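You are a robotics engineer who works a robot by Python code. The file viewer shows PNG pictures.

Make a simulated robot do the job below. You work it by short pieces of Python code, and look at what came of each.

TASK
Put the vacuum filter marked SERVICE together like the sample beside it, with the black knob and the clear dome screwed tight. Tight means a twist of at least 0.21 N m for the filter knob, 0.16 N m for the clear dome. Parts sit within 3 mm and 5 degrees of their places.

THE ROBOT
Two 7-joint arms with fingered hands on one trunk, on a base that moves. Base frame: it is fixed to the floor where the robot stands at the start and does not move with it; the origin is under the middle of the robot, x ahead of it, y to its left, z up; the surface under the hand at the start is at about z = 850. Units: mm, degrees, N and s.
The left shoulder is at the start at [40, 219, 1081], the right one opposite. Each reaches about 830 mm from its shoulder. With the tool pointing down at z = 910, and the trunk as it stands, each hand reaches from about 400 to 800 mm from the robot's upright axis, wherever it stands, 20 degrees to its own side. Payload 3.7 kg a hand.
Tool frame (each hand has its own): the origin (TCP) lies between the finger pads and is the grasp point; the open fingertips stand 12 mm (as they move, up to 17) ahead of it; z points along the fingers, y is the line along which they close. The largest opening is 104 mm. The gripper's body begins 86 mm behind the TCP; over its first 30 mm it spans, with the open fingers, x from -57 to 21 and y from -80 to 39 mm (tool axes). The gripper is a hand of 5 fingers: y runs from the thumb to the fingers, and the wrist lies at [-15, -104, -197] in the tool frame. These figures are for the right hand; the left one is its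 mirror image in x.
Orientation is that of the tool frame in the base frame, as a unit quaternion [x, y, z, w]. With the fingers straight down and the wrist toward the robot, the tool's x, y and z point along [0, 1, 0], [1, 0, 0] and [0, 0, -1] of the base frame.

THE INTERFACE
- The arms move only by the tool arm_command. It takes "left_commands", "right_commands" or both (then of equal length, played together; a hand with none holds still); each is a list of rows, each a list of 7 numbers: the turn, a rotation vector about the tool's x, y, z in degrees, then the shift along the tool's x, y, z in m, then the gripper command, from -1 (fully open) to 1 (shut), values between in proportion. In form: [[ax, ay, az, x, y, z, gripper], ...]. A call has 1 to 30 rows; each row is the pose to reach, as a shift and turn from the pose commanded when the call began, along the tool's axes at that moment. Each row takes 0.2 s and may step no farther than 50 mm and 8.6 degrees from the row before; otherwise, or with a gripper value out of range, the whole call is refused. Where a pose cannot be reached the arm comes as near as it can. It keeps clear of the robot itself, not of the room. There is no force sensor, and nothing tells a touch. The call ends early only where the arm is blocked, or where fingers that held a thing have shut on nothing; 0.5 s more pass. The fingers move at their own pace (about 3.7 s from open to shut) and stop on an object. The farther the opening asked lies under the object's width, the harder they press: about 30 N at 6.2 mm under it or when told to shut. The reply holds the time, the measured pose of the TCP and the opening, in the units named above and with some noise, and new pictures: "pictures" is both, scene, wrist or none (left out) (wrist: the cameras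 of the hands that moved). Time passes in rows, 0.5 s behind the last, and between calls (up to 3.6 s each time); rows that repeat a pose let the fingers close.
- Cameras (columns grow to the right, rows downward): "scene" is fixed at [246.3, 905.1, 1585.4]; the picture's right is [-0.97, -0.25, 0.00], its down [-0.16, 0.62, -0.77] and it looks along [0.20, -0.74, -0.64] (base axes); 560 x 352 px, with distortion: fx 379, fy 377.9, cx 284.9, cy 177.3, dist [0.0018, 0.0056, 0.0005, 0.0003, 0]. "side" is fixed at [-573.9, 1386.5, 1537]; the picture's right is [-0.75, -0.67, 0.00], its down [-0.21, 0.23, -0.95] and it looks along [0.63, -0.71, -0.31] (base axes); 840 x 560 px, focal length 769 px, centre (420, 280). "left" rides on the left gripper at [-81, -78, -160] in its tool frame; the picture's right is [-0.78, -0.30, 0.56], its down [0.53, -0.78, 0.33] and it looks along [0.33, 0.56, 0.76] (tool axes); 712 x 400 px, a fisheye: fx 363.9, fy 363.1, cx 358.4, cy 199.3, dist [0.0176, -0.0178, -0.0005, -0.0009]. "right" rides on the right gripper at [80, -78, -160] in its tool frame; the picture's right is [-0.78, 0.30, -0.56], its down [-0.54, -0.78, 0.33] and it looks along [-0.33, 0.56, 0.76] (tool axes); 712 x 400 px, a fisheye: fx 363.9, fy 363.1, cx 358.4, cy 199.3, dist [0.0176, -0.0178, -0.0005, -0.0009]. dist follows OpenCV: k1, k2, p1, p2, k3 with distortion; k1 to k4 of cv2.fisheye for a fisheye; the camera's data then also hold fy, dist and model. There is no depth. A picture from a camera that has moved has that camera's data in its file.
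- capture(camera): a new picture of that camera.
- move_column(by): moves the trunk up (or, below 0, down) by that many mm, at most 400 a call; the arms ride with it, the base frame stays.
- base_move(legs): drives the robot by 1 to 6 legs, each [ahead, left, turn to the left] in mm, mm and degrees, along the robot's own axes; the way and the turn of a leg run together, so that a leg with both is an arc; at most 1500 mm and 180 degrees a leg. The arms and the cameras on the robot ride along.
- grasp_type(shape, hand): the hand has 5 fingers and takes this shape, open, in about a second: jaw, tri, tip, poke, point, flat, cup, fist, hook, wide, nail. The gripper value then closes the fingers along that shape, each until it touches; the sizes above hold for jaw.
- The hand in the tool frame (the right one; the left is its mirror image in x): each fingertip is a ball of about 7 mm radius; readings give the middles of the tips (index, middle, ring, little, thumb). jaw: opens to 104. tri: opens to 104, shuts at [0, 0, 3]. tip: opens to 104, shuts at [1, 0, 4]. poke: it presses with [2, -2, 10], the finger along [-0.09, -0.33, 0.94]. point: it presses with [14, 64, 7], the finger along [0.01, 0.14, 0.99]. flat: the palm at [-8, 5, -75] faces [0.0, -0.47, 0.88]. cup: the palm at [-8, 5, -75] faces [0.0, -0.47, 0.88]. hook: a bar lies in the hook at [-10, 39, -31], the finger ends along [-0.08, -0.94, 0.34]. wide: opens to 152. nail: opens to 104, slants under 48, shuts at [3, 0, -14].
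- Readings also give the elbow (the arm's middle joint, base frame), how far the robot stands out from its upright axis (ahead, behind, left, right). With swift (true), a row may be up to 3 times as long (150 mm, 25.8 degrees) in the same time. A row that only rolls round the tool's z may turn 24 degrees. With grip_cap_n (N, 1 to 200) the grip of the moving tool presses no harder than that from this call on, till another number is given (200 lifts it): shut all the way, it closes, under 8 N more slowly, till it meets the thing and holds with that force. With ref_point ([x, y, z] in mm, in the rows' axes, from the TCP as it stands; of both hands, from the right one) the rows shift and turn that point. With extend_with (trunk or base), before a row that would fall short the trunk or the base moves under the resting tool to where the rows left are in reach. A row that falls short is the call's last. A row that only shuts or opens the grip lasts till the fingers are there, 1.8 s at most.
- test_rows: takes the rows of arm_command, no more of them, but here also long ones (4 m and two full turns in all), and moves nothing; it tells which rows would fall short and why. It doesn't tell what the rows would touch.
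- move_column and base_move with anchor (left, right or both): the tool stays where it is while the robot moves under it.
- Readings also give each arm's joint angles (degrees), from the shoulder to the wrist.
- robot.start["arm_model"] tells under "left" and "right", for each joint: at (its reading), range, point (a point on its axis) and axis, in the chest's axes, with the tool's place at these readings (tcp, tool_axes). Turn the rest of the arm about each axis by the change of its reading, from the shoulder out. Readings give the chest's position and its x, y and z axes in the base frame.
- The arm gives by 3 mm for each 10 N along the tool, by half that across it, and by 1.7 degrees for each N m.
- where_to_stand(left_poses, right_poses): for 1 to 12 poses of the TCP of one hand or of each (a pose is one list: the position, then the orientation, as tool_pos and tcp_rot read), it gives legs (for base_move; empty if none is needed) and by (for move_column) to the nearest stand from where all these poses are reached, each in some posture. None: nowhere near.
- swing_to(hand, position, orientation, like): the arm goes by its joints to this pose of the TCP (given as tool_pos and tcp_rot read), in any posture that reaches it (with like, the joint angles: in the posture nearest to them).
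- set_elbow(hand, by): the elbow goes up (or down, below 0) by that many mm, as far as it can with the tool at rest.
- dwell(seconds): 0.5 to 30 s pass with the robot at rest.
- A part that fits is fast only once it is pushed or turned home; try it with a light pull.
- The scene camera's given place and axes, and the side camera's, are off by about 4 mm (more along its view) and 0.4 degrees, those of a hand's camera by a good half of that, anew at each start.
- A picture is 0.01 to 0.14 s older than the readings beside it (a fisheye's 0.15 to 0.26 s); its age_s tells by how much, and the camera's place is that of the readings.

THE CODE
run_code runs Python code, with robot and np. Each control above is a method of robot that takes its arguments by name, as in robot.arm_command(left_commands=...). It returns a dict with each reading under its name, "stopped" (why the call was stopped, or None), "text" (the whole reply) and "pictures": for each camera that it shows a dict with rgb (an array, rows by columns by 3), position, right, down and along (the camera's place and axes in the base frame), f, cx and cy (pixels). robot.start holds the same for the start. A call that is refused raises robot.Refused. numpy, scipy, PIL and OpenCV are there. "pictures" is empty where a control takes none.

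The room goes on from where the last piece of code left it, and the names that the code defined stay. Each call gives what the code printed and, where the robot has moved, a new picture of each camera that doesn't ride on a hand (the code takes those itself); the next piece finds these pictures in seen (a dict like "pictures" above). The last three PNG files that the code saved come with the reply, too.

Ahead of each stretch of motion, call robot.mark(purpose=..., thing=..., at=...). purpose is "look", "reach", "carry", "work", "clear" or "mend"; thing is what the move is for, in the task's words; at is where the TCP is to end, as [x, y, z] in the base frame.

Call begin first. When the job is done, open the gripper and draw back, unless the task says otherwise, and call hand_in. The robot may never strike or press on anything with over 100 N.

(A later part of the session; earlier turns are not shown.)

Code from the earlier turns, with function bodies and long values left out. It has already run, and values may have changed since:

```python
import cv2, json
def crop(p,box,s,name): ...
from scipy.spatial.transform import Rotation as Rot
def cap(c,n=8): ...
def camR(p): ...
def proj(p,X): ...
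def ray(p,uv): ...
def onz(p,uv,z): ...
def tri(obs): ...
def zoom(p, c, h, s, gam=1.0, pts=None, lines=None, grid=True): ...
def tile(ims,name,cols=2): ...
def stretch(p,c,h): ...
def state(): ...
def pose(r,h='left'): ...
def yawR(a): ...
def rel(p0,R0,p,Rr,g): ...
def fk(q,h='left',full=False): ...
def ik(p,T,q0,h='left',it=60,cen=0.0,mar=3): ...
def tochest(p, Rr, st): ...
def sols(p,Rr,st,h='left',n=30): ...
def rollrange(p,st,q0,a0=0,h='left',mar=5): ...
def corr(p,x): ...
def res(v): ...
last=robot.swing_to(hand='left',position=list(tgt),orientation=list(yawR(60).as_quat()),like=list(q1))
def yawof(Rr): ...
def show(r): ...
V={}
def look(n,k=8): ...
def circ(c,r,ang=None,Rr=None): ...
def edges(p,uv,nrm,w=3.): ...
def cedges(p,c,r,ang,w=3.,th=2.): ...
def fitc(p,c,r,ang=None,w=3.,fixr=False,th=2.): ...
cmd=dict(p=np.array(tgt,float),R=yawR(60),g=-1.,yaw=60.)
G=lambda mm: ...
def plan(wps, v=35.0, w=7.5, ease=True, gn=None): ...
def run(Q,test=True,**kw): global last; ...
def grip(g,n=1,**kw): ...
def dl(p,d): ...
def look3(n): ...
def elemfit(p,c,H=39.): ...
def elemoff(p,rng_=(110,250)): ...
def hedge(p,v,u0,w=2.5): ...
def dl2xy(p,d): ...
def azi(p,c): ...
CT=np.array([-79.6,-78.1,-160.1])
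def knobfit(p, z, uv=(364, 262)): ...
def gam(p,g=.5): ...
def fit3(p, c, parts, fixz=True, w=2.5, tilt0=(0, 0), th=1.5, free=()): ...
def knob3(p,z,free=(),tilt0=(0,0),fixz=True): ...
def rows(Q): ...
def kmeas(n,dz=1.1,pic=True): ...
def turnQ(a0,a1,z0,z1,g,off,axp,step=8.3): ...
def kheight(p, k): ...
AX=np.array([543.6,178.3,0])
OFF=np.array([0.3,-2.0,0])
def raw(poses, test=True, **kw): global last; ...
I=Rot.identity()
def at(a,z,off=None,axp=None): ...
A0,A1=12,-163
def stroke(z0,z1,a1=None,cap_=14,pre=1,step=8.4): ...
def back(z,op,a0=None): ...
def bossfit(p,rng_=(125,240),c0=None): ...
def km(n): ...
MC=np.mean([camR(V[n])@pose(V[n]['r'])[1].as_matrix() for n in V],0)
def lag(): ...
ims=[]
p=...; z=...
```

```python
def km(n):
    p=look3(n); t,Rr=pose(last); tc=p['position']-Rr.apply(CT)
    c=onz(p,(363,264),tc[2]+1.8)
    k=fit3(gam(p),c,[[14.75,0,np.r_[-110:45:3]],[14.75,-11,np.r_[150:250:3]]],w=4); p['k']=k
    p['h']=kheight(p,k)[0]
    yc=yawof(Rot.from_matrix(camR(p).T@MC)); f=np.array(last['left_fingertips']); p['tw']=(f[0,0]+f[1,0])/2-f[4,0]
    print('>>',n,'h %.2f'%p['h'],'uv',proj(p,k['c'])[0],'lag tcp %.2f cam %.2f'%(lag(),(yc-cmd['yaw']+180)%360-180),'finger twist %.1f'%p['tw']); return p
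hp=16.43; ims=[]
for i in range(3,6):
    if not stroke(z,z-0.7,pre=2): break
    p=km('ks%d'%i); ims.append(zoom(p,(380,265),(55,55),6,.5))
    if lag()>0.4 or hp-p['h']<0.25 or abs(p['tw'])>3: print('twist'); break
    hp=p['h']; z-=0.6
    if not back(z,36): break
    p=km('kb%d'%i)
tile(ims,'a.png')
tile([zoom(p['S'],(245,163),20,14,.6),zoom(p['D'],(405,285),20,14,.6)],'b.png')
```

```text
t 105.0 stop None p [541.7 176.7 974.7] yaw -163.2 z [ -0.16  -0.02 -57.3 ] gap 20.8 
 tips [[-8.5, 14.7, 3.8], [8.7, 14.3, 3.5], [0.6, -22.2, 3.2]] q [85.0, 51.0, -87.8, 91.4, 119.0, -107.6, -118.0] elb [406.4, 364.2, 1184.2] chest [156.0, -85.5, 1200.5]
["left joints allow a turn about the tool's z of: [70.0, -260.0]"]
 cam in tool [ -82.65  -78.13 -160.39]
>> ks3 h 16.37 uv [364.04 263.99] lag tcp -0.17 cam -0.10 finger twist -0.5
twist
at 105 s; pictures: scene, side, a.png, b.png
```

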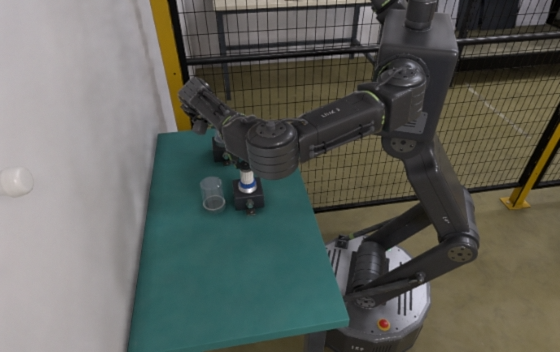

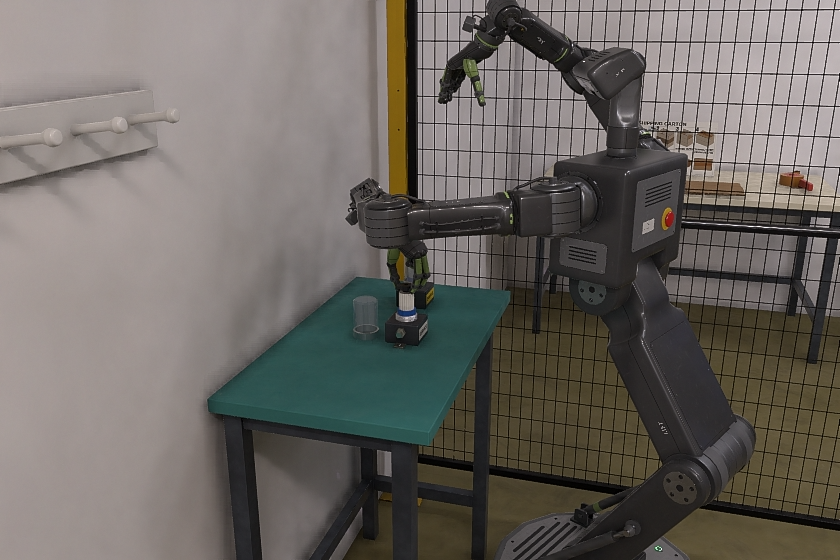

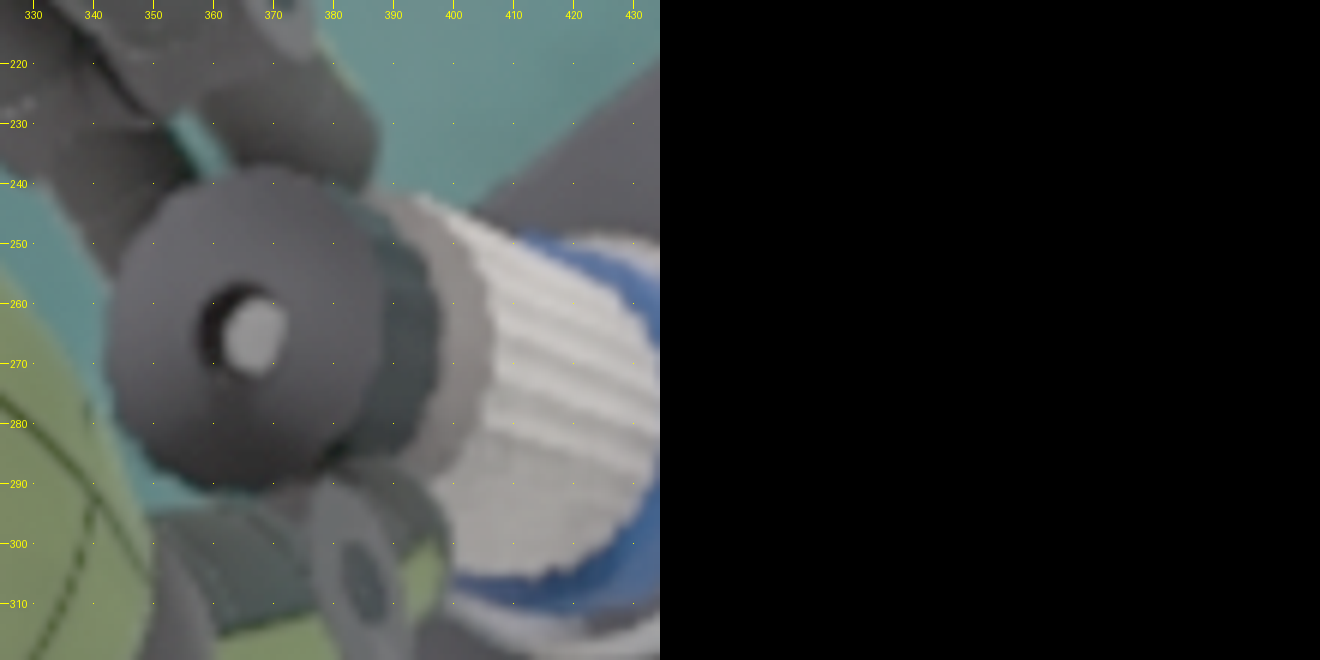

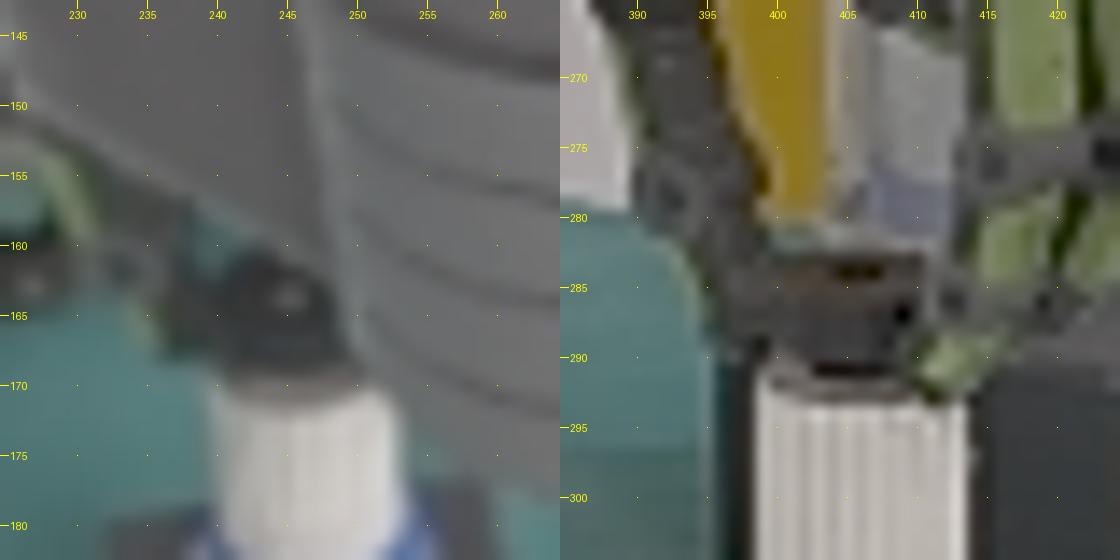

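```python
ims=[]
for i in range(4,6):
    z-=0.6
    if not back(z,36): break
    p=km('kb%d'%(i-1))
    if not stroke(z,z-0.7,pre=2): break
    p=km('ks%d'%i); ims.append(zoom(p,(380,265),(55,55),6,.5))
    if lag()>0.3 or abs(p['tw'])>2.5: print('twist'); break
tile(ims,'a.png')
tile([zoom(p['S'],(245,163),20,14,.6),zoom(p['D'],(405,285),20,14,.6)],'b.png')
```

```text
t 108.4 stop None p [544.8 179.2 975. ] yaw 12.2 z [  0.07   0.09 -57.3 ] gap 36.8 
 tips [[-8.6, 25.0, 4.0], [8.7, 25.2, 4.3], [-0.1, -25.9, 3.2]] q [84.2, 73.1, -90.6, 139.8, 47.3, -81.3, 82.8] elb [304.7, 431.0, 1192.3] chest [155.0, -85.0, 1200.6]
 cam in tool [ -79.24  -77.25 -160.72]
>> kb3 h 17.50 uv [363.17 265.5 ] lag tcp 0.18 cam 0.05 finger twist 0.1
t 114.2 stop None p [541.3 176.3 975. ] yaw -163.2 z [ -0.11  -0.34 -57.3 ] gap 19.7 
 tips [[-9.3, 14.0, 3.9], [8.9, 14.1, 4.5], [1.3, -22.3, 2.0]] q [84.9, 51.1, -87.5, 91.3, 119.1, -107.8, -118.2] elb [409.4, 365.8, 1184.3] chest [155.3, -85.2, 1200.1]
["left joints allow a turn about the tool's z of: [70.0, -260.0]"]
 cam in tool [ -82.16  -77.71 -158.71]
>> ks4 h 15.32 uv [363.26 265.07] lag tcp -0.17 cam -0.07 finger twist -1.5
t 117.6 stop None p [545.2 178.  975.9] yaw 12.1 z [  0.32   0.03 -57.3 ] gap 36.9 
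 tips [[-8.9, 24.9, 4.1], [7.8, 24.9, 2.6], [0.0, -25.4, 2.7]] q [81.8, 72.9, -88.4, 139.7, 46.6, -81.5, 82.5] elb [305.2, 428.1, 1186.0] chest [155.2, -84.4, 1201.2]
 cam in tool [ -79.47  -76.86 -158.99]
>> kb4 h 16.65 uv [362.96 264.83] lag tcp 0.09 cam 0.07 finger twist -0.6
t 123.3 stop None p [542.3 176.4 974.5] yaw -162.6 z [ -0.41   0.02 -57.3 ] gap 19.8 
 tips [[-9.5, 14.8, 4.1], [8.3, 14.8, 3.4], [0.4, -22.0, 2.9]] q [86.7, 51.0, -89.8, 91.2, 120.1, -107.0, -118.3] elb [405.6, 368.4, 1187.0] chest [155.2, -85.9, 1196.7]
["left joints allow a turn about the tool's z of: [70.0, -260.0]"]
 cam in tool [ -81.52  -78.12 -159.13]
>> ks5 h 16.44 uv [363.51 263.05] lag tcp 0.41 cam 0.17 finger twist -1.0
twist
at 123 s; pictures: scene, side, a.png, b.png
```

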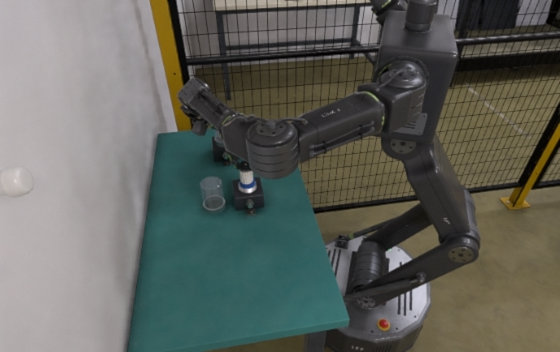

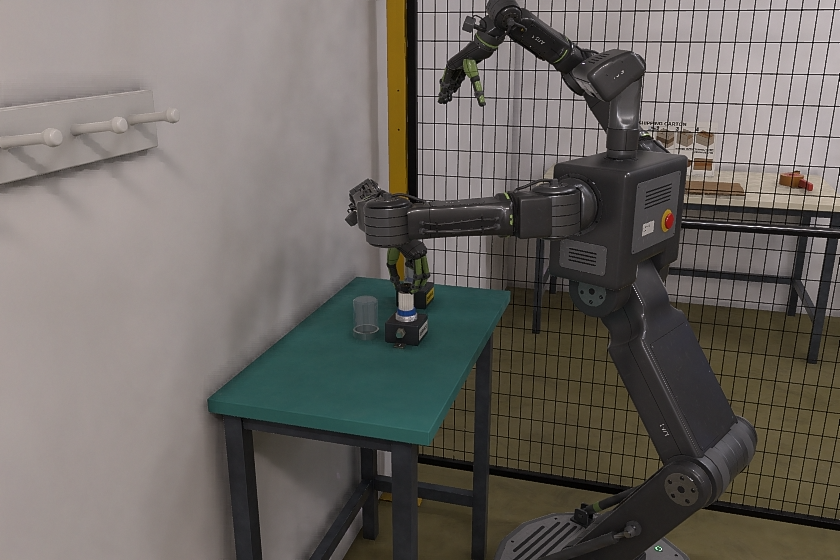

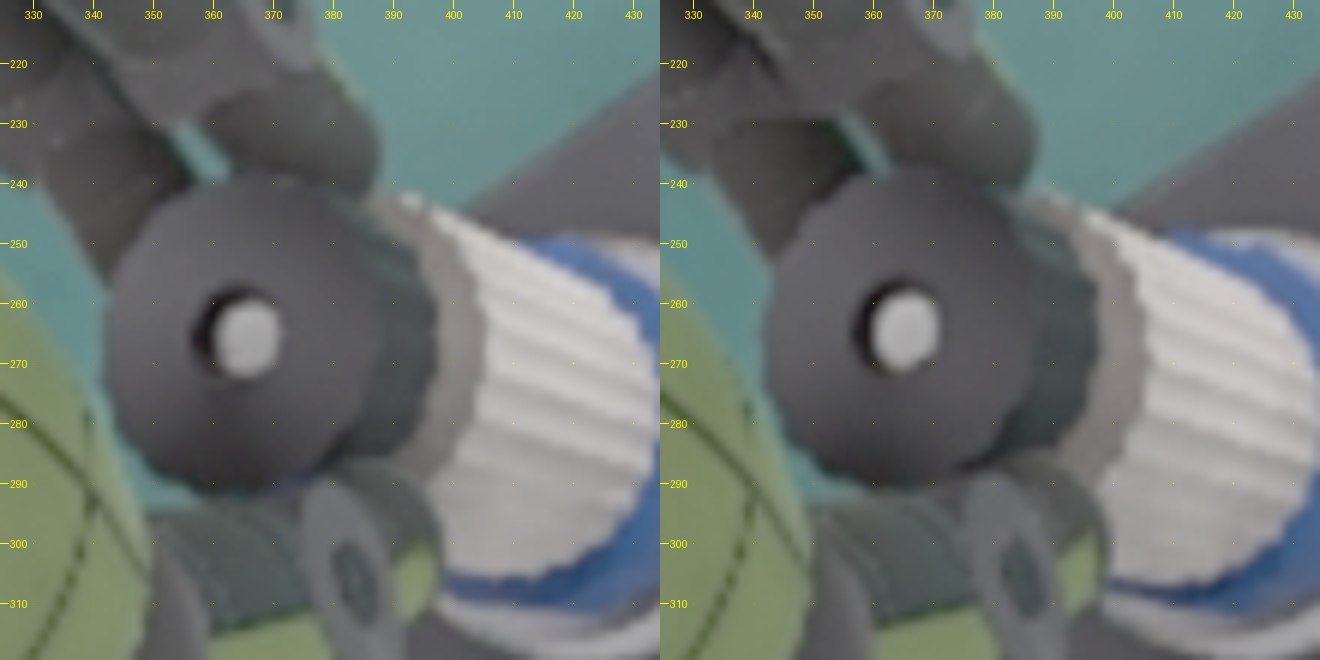

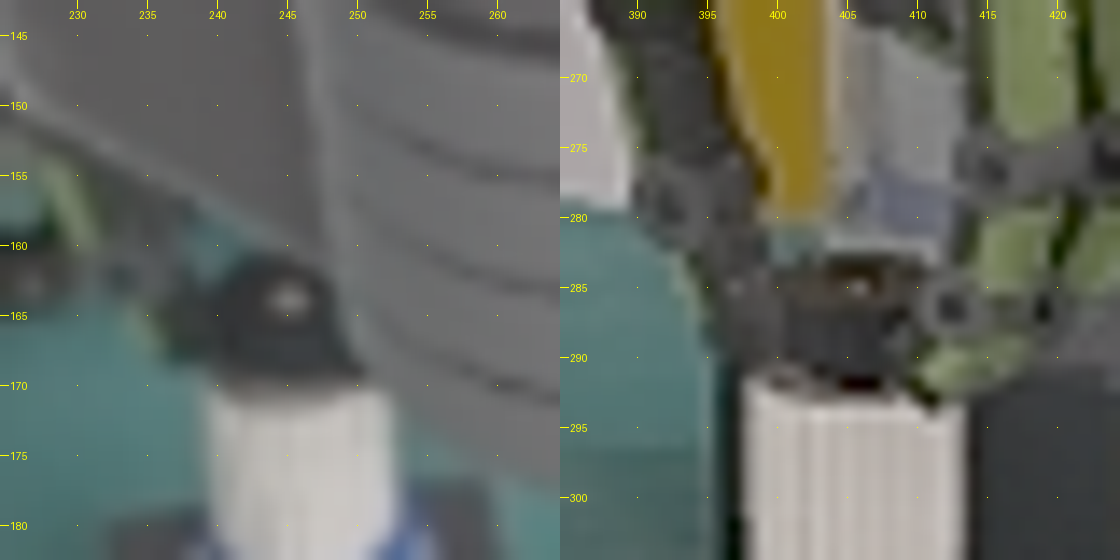

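```python
def radial(p,c,r,an,w=2.):
    az=azi(p,c); e=cedges(gam(p),c,r,az+np.array(an,float),w,1.5); X=np.array([onz(p,u,c[2]) for u in e])-c
    return np.degrees(np.arctan2(X[:,1],X[:,0])),np.hypot(X[:,0],X[:,1])
def harm(segs,N):
    A=[];y=[]
    for i,(a,r) in enumerate(segs):
        a=np.radians(a); B=np.zeros((len(a),3*len(segs))); B[:,3*i:3*i+3]=np.stack([a*0+1,np.cos(a),np.sin(a)],1)
        A.append(np.c_[np.cos(N*a),np.sin(N*a),B]); y.append(r)
    s=np.linalg.lstsq(np.vstack(A),np.concatenate(y),rcond=None)[0]
    return np.hypot(*s[:2]),(np.degrees(np.arctan2(s[1],s[0]))/N)%(360/N)
def ksegs(p):
    c=p['k']['c']; return [radial(p,c,14.75,np.r_[-110:50:1.5]),radial(p,c-[0,0,11],14.75,np.r_[150:245:1.5])]
for n in ['k13','kb1','kb3']: print(n,[(N,round(harm(ksegs(V[n]),N)[0],2)) for N in range(10,22)])
def esegs(p):
    c=np.r_[p['k']['c'][:2],p['k']['c'][2]-p.get('h',17)]
    el=fitc(gam(p),c,16.95,ang=azi(p,c)+np.r_[150:235:2],w=3,fixr=True,th=1)
    return [radial(p,el[0],16.95,np.r_[150:235:1.5]),radial(p,el[0]-[0,0,39],16.95,np.r_[120:240:1.5])]
for n in ['kb3','kb4']: print(n,[(N,round(harm(esegs(V[n]),N)[0],2)) for N in range(18,32)])
tile([zoom(V[n],(410,280),(55,50),6,.6) for n in ['ks2','ks3','ks4','ks5']],'a.png')
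```

```text
k13 [(10, np.float64(0.06)), (11, np.float64(0.03)), (12, np.float64(0.02)), (13, np.float64(0.01)), (14, np.float64(0.08)), (15, np.float64(0.05)), (16, np.float64(0.24)), (17, np.float64(0.06)), (18, np.float64(0.1)), (19, np.float64(0.03)), (20, np.float64(0.07)), (21, np.float64(0.05))]
kb1 [(10, np.float64(0.1)), (11, np.float64(0.05)), (12, np.float64(0.04)), (13, np.float64(0.02)), (14, np.float64(0.04)), (15, np.float64(0.1)), (16, np.float64(0.22)), (17, np.float64(0.06)), (18, np.float64(0.09)), (19, np.float64(0.03)), (20, np.float64(0.03)), (21, np.float64(0.03))]
kb3 [(10, np.float64(0.12)), (11, np.float64(0.07)), (12, np.float64(0.1)), (13, np.float64(0.13)), (14, np.float64(0.11)), (15, np.float64(0.03)), (16, np.float64(0.09)), (17, np.float64(0.11)), (18, np.float64(0.14)), (19, np.float64(0.07)), (20, np.float64(0.09)), (21, np.float64(0.06))]
kb3 [(18, np.float64(0.06)), (19, np.float64(0.05)), (20, np.float64(0.05)), (21, np.float64(0.04)), (22, np.float64(0.05)), (23, np.float64(0.13)), (24, np.float64(0.21)), (25, np.float64(0.23)), (26, np.float64(0.19)), (27, np.float64(0.11)), (28, np.float64(0.02)), (29, np.float64(0.04)), (30, np.float64(0.05)), (31, np.float64(0.04))]
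kb4 [(18, np.float64(0.04)), (19, np.float64(0.02)), (20, np.float64(0.05)), (21, np.float64(0.06)), (22, np.float64(0.05)), (23, np.float64(0.11)), (24, np.float64(0.18)), (25, np.float64(0.2)), (26, np.float64(0.15)), (27, np.float64(0.08)), (28, np.float64(0.01)), (29, np.float64(0.02)), (30, np.float64(0.02)), (31, np.float64(0.01))]
at 123 s; pictures: a.png
```

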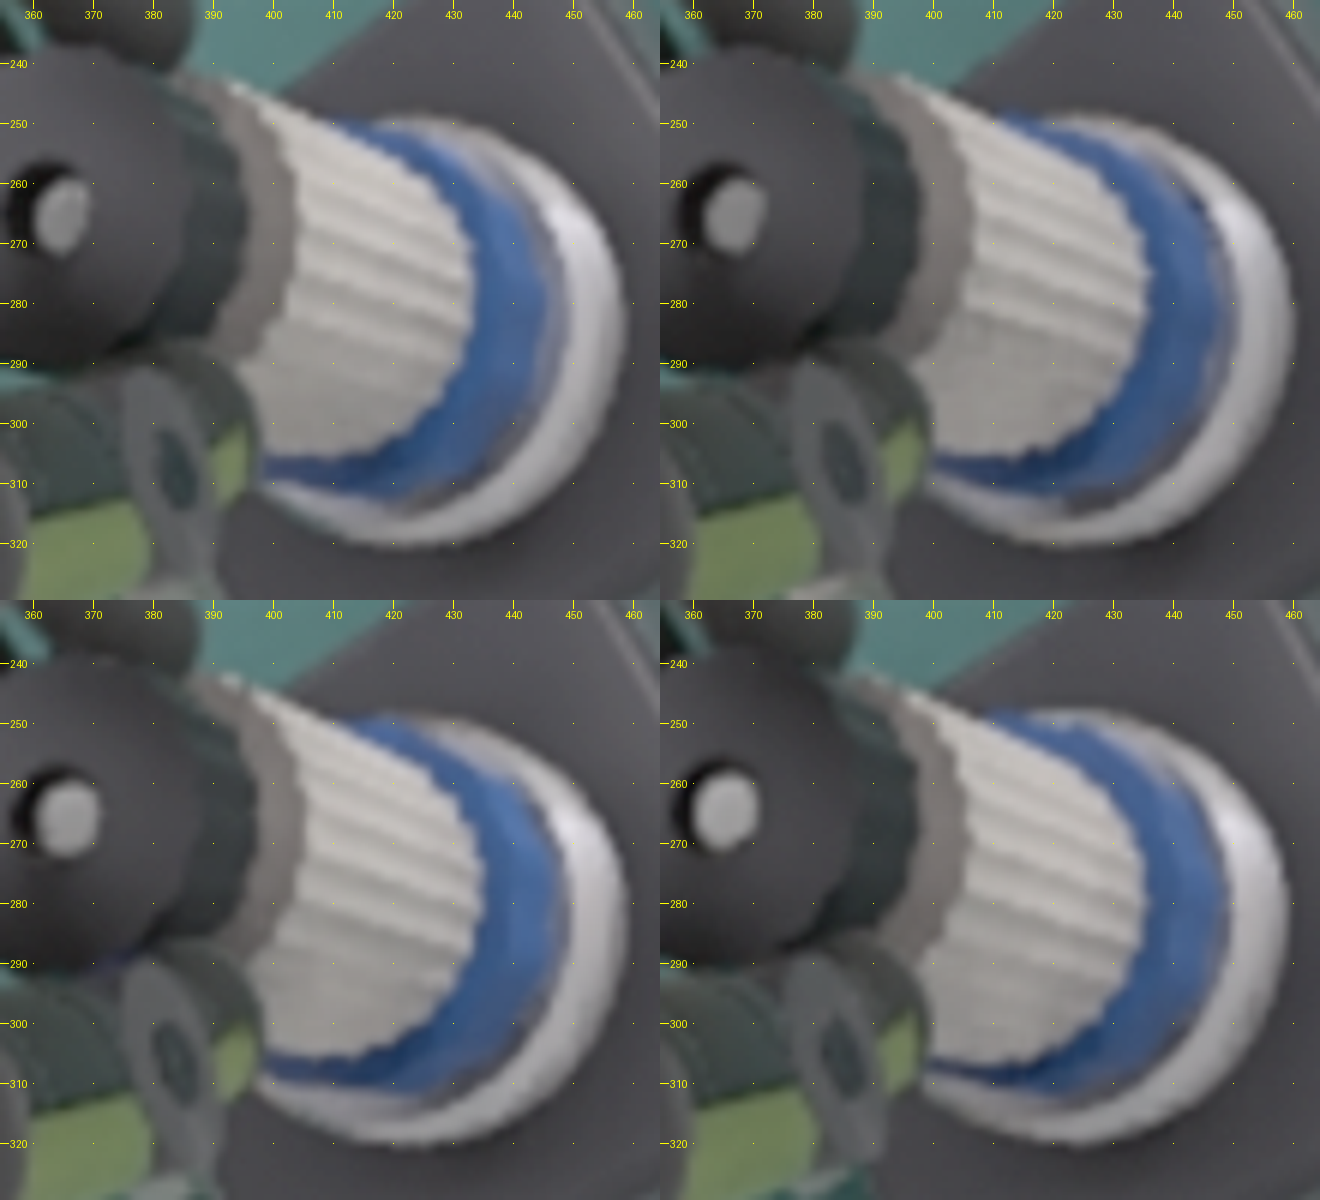

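```python
def kphase(p):
    c=p['k']['c']; az=azi(p,c); g=gam(p)
    a=fitc(g,c,14.75,ang=az+np.r_[-100:45:3],w=2.5,fixr=True); b=fitc(g,c-[0,0,11],14.75,ang=az+np.r_[150:245:3],w=2.5,fixr=True)
    s1=radial(p,a[0],14.75,np.r_[-100:45:1.5],1.5); s2=radial(p,b[0],14.75,np.r_[150:245:1.5],1.5)
    return np.array(harm([s1],16)+harm([s2],16)+harm([s1,s2],16))
for n in ['k11','k12','k13','ks0','kb0','ks1','kb1','ks2','kb2','ks3','kb3','ks4','kb4','ks5']: print(n,kphase(V[n]),np.array(harm(esegs(V[n]),24)))
z=975.2
back(z,36); p=km('kb5'); print(kphase(p),np.array(harm(esegs(p),24)))
tile([zoom(V[n],(385,270),(55,50),6,.5) for n in ['kb4','kb5']]+[zoom(V[n]['D'],(410,280),(33,30),10,.6) for n in ['kb4','kb5']],'a.png')
```

```text
k11 [0.2  0.64 0.24 0.38 0.21 0.52] [ 0.18 13.75]
k12 [0.08 4.01 0.25 1.11 0.14 2.08] [0.2  9.26]
k13 [0.27 3.27 0.25 3.44 0.26 3.34] [ 0.15 11.75]
ks0 [0.2  7.18 0.23 5.87 0.2  6.62] [0.18 8.83]
kb0 [0.22 7.09 0.31 7.42 0.25 7.26] [ 0.22 13.76]
ks1 [0.27 8.8  0.26 5.52 0.24 7.53] [0.15 8.16]
kb1 [0.21 7.75 0.24 6.89 0.22 7.39] [ 0.17 11.65]
ks2 [ 0.23 16.26  0.21 16.48  0.22 16.34] [0.16 9.95]
kb2 [ 0.2  15.66  0.23 16.91  0.21 16.21] [ 0.16 11.47]
ks3 [0.13 2.38 0.24 1.87 0.17 2.12] [ 0.16 13.01]
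kb3 [0.17 2.47 0.23 2.   0.19 2.25] [ 0.21 11.58]
ks4 [0.12 7.76 0.24 6.39 0.16 6.96] [0.19 0.31]
kb4 [0.27 8.14 0.22 7.26 0.25 7.85] [0.18 5.05]
ks5 [ 0.22 13.66  0.24  9.64  0.2  12.04] [0.18 6.29]
t 126.7 stop None p [547.  178.1 975. ] yaw 11.9 z [  0.02  -0.16 -57.3 ] gap 36.4 
 tips [[-8.8, 24.1, 3.5], [7.6, 26.0, 4.5], [0.4, -25.8, 3.3]] q [83.3, 73.1, -89.6, 139.4, 47.5, -81.0, 82.2] elb [302.9, 431.5, 1187.9] chest [155.5, -83.8, 1201.1]
 cam in tool [ -79.05  -77.46 -160.16]
>> kb5 h 15.05 uv [364.28 265.62] lag tcp -0.07 cam 0.02 finger twist -1.0
[ 0.18 12.88  0.2  11.73  0.19 12.4 ] [0.16 5.3 ]
at 127 s; pictures: scene, side, a.png
```

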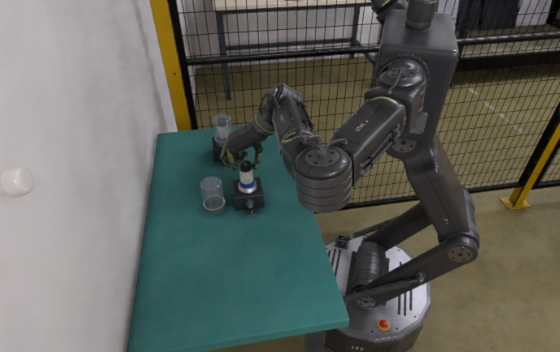

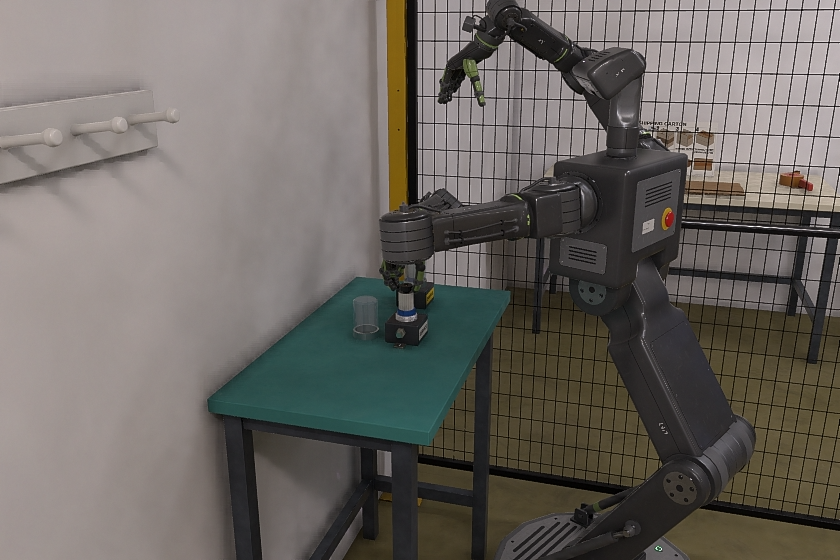

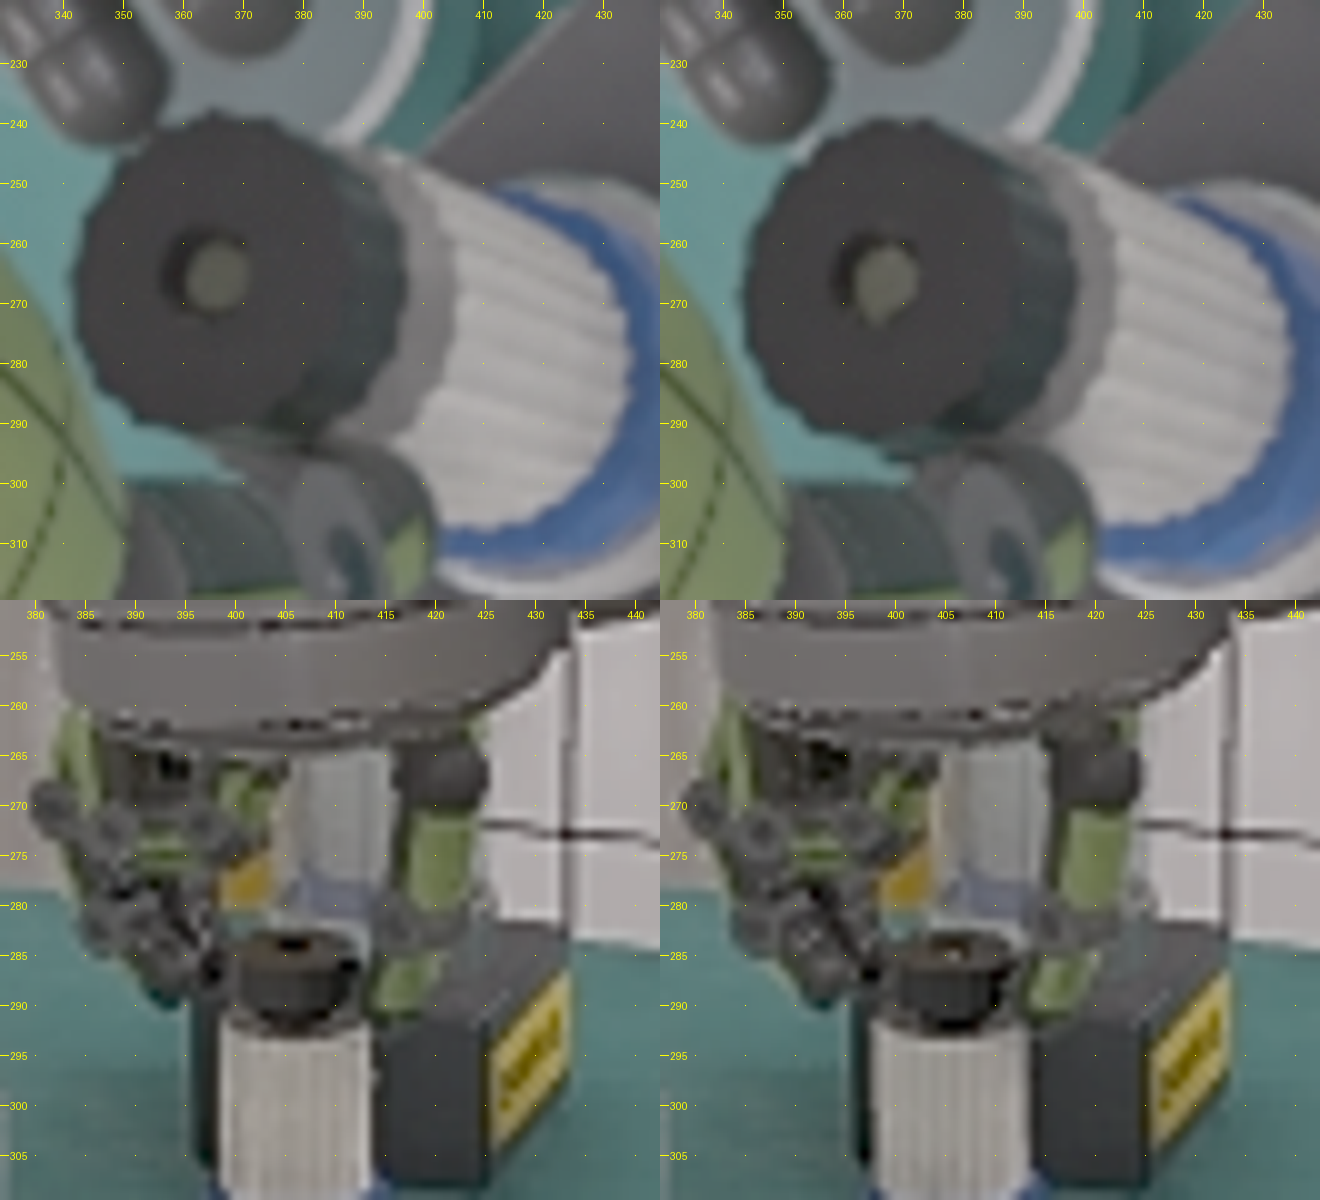

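```python
def seg(a1,z0,z1,pre=0,cap_=14,n='kx'):
    global ph
    a0=cmd['yaw']; ok=stroke(z0,z1,a1=a1,pre=pre,cap_=cap_); p=km(n); r_=kphase(p)
    slip=(r_[5]-ph-(a1-a0)+11.25)%22.5-11.25; print('   phase',r_,'moved',round((r_[5]-ph+11.25)%22.5-11.25,1),'slip (mod 22.5)',round(slip,1),'elem',np.array(harm(esegs(p),24))); ph=r_[5]
    return ok,slip,p
ph=12.4; ims=[]
for j,a in enumerate((-45,-102,-159)):
    ok,slip,p=seg(a,z-0.2*j,z-0.2*j-.2,pre=2 if j==0 else 0,n='k6_%d'%j); ims.append(zoom(p,(380,265),(55,55),6,.5))
    if not ok or abs(slip)>7 or p['tw']>2.5: break
tile(ims,'a.png')
```

```text
t 129.8 stop None p [544.8 176.1 974.5] yaw -45.1 z [ -0.32  -0.13 -57.3 ] gap 21.3 
 tips [[-9.0, 14.9, 4.7], [9.1, 14.7, 3.2], [-1.1, -22.7, 2.8]] q [82.1, 82.5, -87.4, 125.7, 87.5, -49.4, -2.4] elb [253.8, 444.4, 1195.3] chest [155.7, -83.9, 1201.1]
["left joints allow a turn about the tool's z of: [190.0, -140.0]"]
 cam in tool [ -80.4   -79.1  -159.48]
>> k6_0 h 16.65 uv [364.32 263.71] lag tcp -0.08 cam -0.11 finger twist 1.1
   phase [0.19 3.12 0.29 0.62 0.21 1.93] moved -10.5 slip (mod 22.5) 1.5 elem [0.18 3.42]
t 131.6 stop None p [543.8 176.5 976.2] yaw -101.8 z [ -0.02  -0.23 -57.3 ] gap 19.2 
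 tips [[-9.0, 14.3, 4.6], [8.1, 14.0, 3.0], [-1.9, -22.7, 2.9]] q [84.3, 69.1, -88.0, 103.3, 122.7, -74.3, -73.6] elb [328.2, 421.5, 1189.5] chest [156.1, -84.7, 1200.6]
["left joints allow a turn about the tool's z of: [130.0, -200.0]"]
 cam in tool [ -79.99  -78.76 -158.15]
>> k6_1 h 15.82 uv [365.68 261.62] lag tcp 0.18 cam 0.22 finger twist 1.4
   phase [ 0.2  10.88  0.16  9.05  0.18 10.27] moved 8.3 slip (mod 22.5) -2.2 elem [0.2  3.05]
t 133.4 stop None p [544.3 171.8 975.3] yaw -158.8 z [  0.12  -0.64 -57.29] gap 17.6 
 tips [[-8.4, 16.1, 5.5], [9.2, 11.0, 3.1], [3.7, -20.8, 3.1]] q [86.4, 51.9, -89.1, 91.5, 121.0, -105.0, -115.5] elb [405.8, 371.0, 1186.4] chest [155.5, -87.6, 1197.5]
["left joints allow a turn about the tool's z of: [70.0, -260.0]"]
 cam in tool [ -82.8   -77.28 -159.19]
>> k6_2 h 15.61 uv [371.13 265.96] lag tcp 0.19 cam 0.16 finger twist -3.3
   phase [ 0.22 13.93  0.23 13.92  0.22 13.93] moved 3.7 slip (mod 22.5) -6.8 elem [0.18 0.25]
at 133 s; pictures: scene, side, a.png
```

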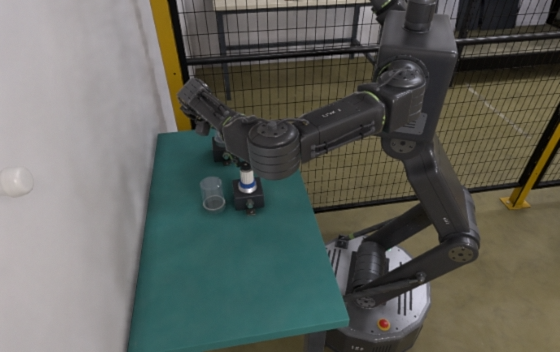

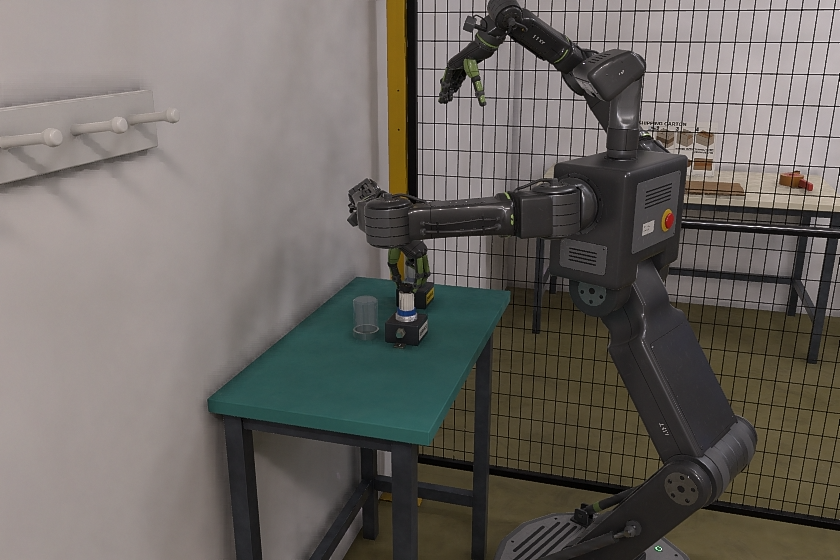

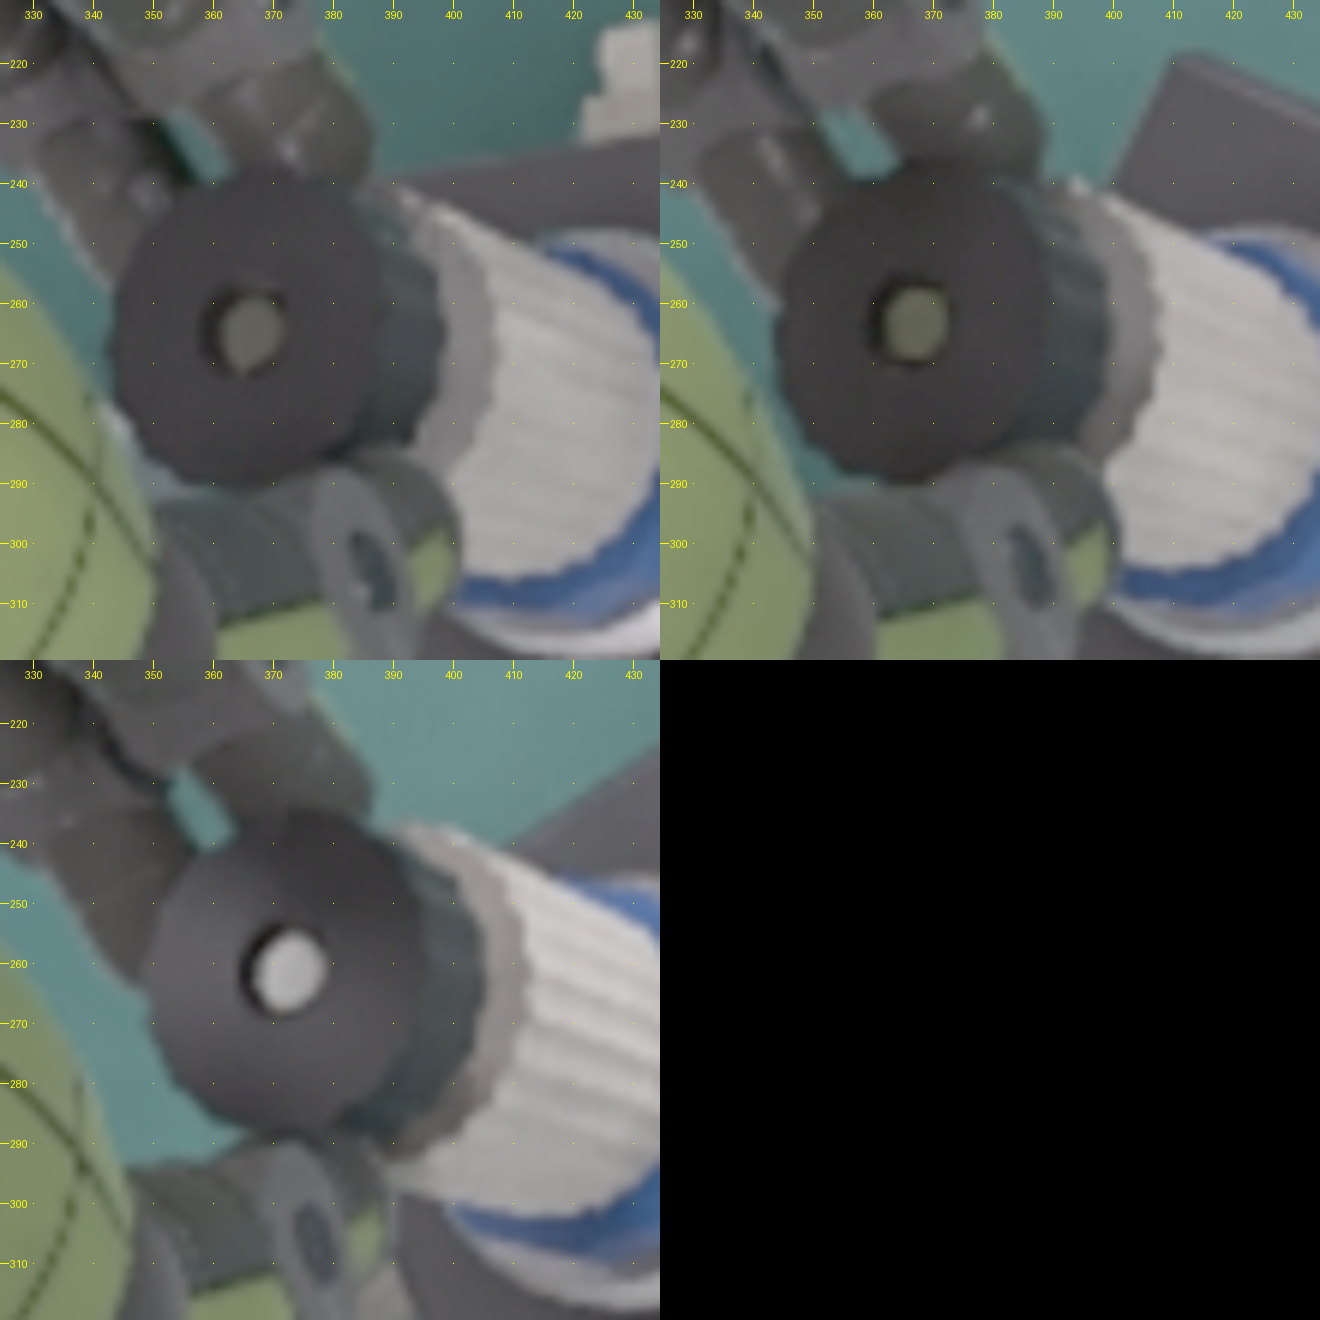

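```python
print(cmd['p'],last['robot x, y, heading'],last['right_tool_pos'],last['chest axes'])
def km(n,uv=None):
    p=look3(n) if n not in V else V[n]; r=p['r']; t,Rr=pose(r); tc=p['position']-Rr.apply(CT)
    if uv is None:
        # centre of the stud's tip, the lighter spot in the knob
        g=p['rgb'].astype(np.float32).mean(2); g=np.log(g+3); d=cv2.GaussianBlur(g,(0,0),3)-cv2.GaussianBlur(g,(0,0),5); w=d[256:273,356:376]; i,j=np.unravel_index(w.argmax(),w.shape); uv=(356+j-1.5,256+i-.7)
    c=onz(p,uv,tc[2]+1.2)
    k=fit3(gam(p),c,[[14.75,0,np.r_[-110:45:3]],[14.75,-11,np.r_[150:250:3]]],w=3); p['k']=k
    p['h']=kheight(p,k)[0]
    yc=yawof(Rot.from_matrix(camR(p).T@MC)); f=np.array(r['left_fingertips']); p['tw']=(f[0,0]+f[1,0])/2-f[4,0]
    print('>>',n,'h %.2f'%p['h'],'uv',proj(p,k['c'])[0],'lag tcp %.2f cam %.2f'%(lag(),(yc-cmd['yaw']+180)%360-180),'finger twist %.1f'%p['tw'],'give',Rr.inv().apply(t-cmd['p'])); return p
p=km('k6_2'); print(kphase(p))
grip(G(37)); p=km('k6_3'); print(kphase(p),np.array(harm(esegs(p),24))); print(last['robot x, y, heading'],last['right_tool_pos'],last['chest axes'])
tile([zoom(p,(385,270),(55,50),6,.5),zoom(p['D'],(410,290),(33,30),10,.6)],'a.png')
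```

```text
[541.63 177.86 974.6 ] [152.9, -87.2, 0.3] [577.8, -59.5, 1367.8] [[1.0, 0.0001, -0.0028], [-0.0001, 1.0, 0.0007], [0.0028, -0.0007, 1.0]]
>> k6_2 h 14.82 uv [370.77 261.08] lag tcp 0.19 cam 0.16 finger twist -3.3 give [ 6.63 -0.3  -0.63]
[ 0.21 14.    0.24 13.97  0.22 13.99]
t 134.7 stop None p [542.3 177.8 973.8] yaw -159.0 z [ -0.06  -0.09 -57.3 ] gap 39.9 
 tips [[-7.8, 25.2, 4.0], [9.9, 26.4, 3.2], [1.1, -27.0, 1.6]] q [86.4, 51.9, -89.2, 91.3, 120.6, -105.5, -115.6] elb [405.8, 371.0, 1186.4] chest [156.3, -84.7, 1196.4]
["left joints allow a turn about the tool's z of: [70.0, -260.0]"]
 cam in tool [ -81.01  -78.09 -159.72]
>> k6_3 h 14.64 uv [360.89 263.14] lag tcp 0.03 cam 0.05 finger twist -0.0 give [ 0.3  -0.61  0.8 ]
[ 0.25 18.73  0.2  16.65  0.22 17.99] [0.21 4.63]
[153.0, -87.0, 0.3] [579.0, -56.8, 1369.1] [[1.0, 0.0001, -0.0023], [-0.0001, 1.0, -0.0012], [0.0023, 0.0012, 1.0]]
at 135 s; pictures: scene, side, a.png
```

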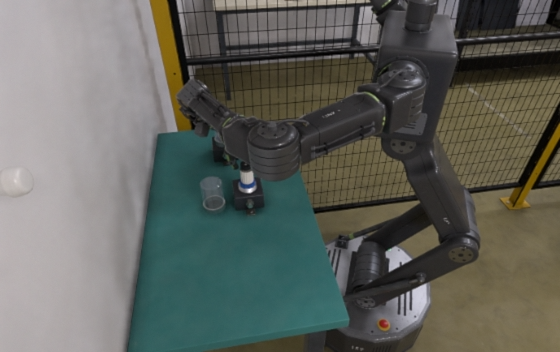

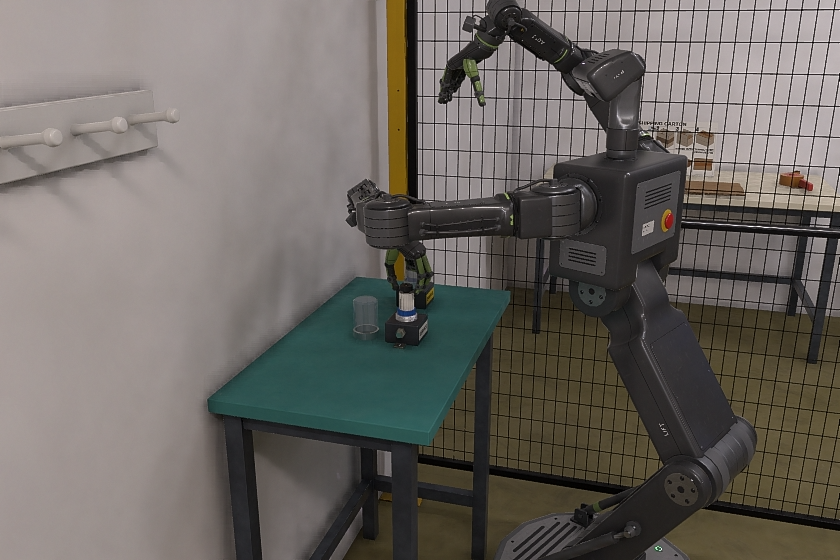

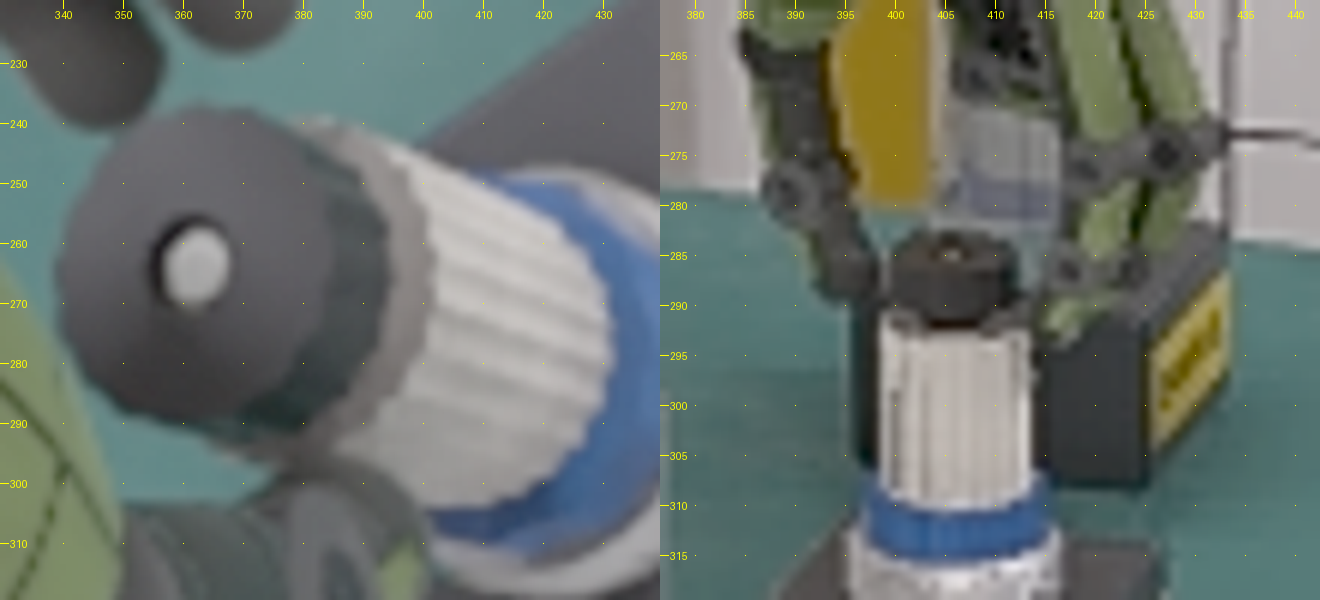

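```python
z=974.8
back(z,37,a0=-85); p=km('kt0'); r_=kphase(p); print(r_,np.array(harm(esegs(p),24))); ph=r_[5]
grip(1,2,grip_cap_n=28); p=km('kt1'); print(kphase(p)); ims=[zoom(p,(380,265),(55,55),6,.5)]
def twist(da,n):
    global ph
    a0=cmd['yaw']; Q=turnQ(a0,a0-da,z,z,1,OFF,AX,da/10)[[3,6,8,9]]
    ok=run(Q); p=km(n); r_=kphase(p)
    print('   phase',r_,'moved',round((r_[5]-ph+15)%22.5-15,1),'elem',np.array(harm(esegs(p),24))); ph=r_[5]; ims.append(zoom(p,(380,265),(55,55),6,.5))
twist(10,'kt2'); twist(10,'kt3')
tile(ims,'a.png')
```

```text
t 136.5 stop None p [544.6 175.7 973.1] yaw -85.0 z [ -0.12   0.11 -57.3 ] gap 39.2 
 tips [[-9.6, 25.7, 4.0], [9.9, 26.4, 3.2], [1.1, -27.0, 1.6]] q [85.8, 74.2, -89.7, 109.5, 118.0, -64.3, -57.4] elb [300.2, 431.2, 1190.5] chest [155.2, -83.9, 1197.6]
 cam in tool [ -80.8   -80.12 -159.78]
>> kt0 h 15.28 uv [363.58 262.91] lag tcp 0.04 cam 0.06 finger twist -0.9 give [1.07 0.68 1.7 ]
[ 0.22 17.45  0.24 18.37  0.22 17.85] [0.18 4.05]
t 138.4 stop None p [543.9 175.4 973.9] yaw -85.1 z [  0.01  -0.11 -57.3 ] gap 19.4 
 tips [[-10.7, 15.0, 3.6], [9.0, 16.3, 4.4], [-0.1, -21.4, 3.1]] q [85.6, 74.2, -89.7, 109.5, 118.2, -64.2, -57.8] elb [295.6, 431.9, 1190.3] chest [153.4, -83.5, 1198.0]
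["left joints allow a turn about the tool's z of: [150.0, -180.0]"]
 cam in tool [ -80.97  -80.44 -160.15]
>> kt1 h 15.96 uv [364.24 262.93] lag tcp -0.07 cam -0.09 finger twist -0.7 give [0.35 0.91 0.9 ]
[ 0.25 17.47  0.31 16.42  0.27 16.99]
t 139.5 stop None p [547.  176.1 974.1] yaw -94.4 z [  0.34  -0.13 -57.3 ] gap 18.9 
 tips [[-10.2, 16.0, 3.6], [9.4, 16.1, 3.5], [-2.7, -19.8, 3.4]] q [85.0, 71.6, -88.5, 106.1, 121.0, -69.8, -66.9] elb [314.0, 426.2, 1190.6] chest [157.2, -85.1, 1197.7]
["left joints allow a turn about the tool's z of: [140.0, -190.0]"]
 cam in tool [ -81.28  -78.8  -159.94]
>> kt2 h 15.78 uv [365.67 260.42] lag tcp 0.64 cam 0.65 finger twist 2.3 give [ 3.88 -0.06  0.72]
   phase [ 0.2  15.94  0.24 15.74  0.22 15.85] moved -2.0 elem [0.23 1.93]
t 140.9 stop None p [543.  176.2 974.7] yaw -104.6 z [ -0.02  -0.11 -57.3 ] gap 17.3 
 tips [[-10.5, 14.7, 3.8], [7.4, 16.9, 4.0], [-3.3, -20.1, 2.8]] q [85.2, 68.2, -89.1, 102.5, 123.3, -75.7, -75.9] elb [327.0, 422.0, 1189.8] chest [155.9, -83.8, 1201.1]
["left joints allow a turn about the tool's z of: [130.0, -200.0]"]
 cam in tool [ -80.84  -78.55 -159.58]
>> kt3 h 15.84 uv [363.15 261.98] lag tcp 0.41 cam 0.42 finger twist 1.8 give [0.26 0.19 0.1 ]
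   phase [ 0.32 17.77  0.21 16.49  0.27 17.44] moved 1.6 elem [0.15 2.81]
at 141 s; pictures: scene, side, a.png
```

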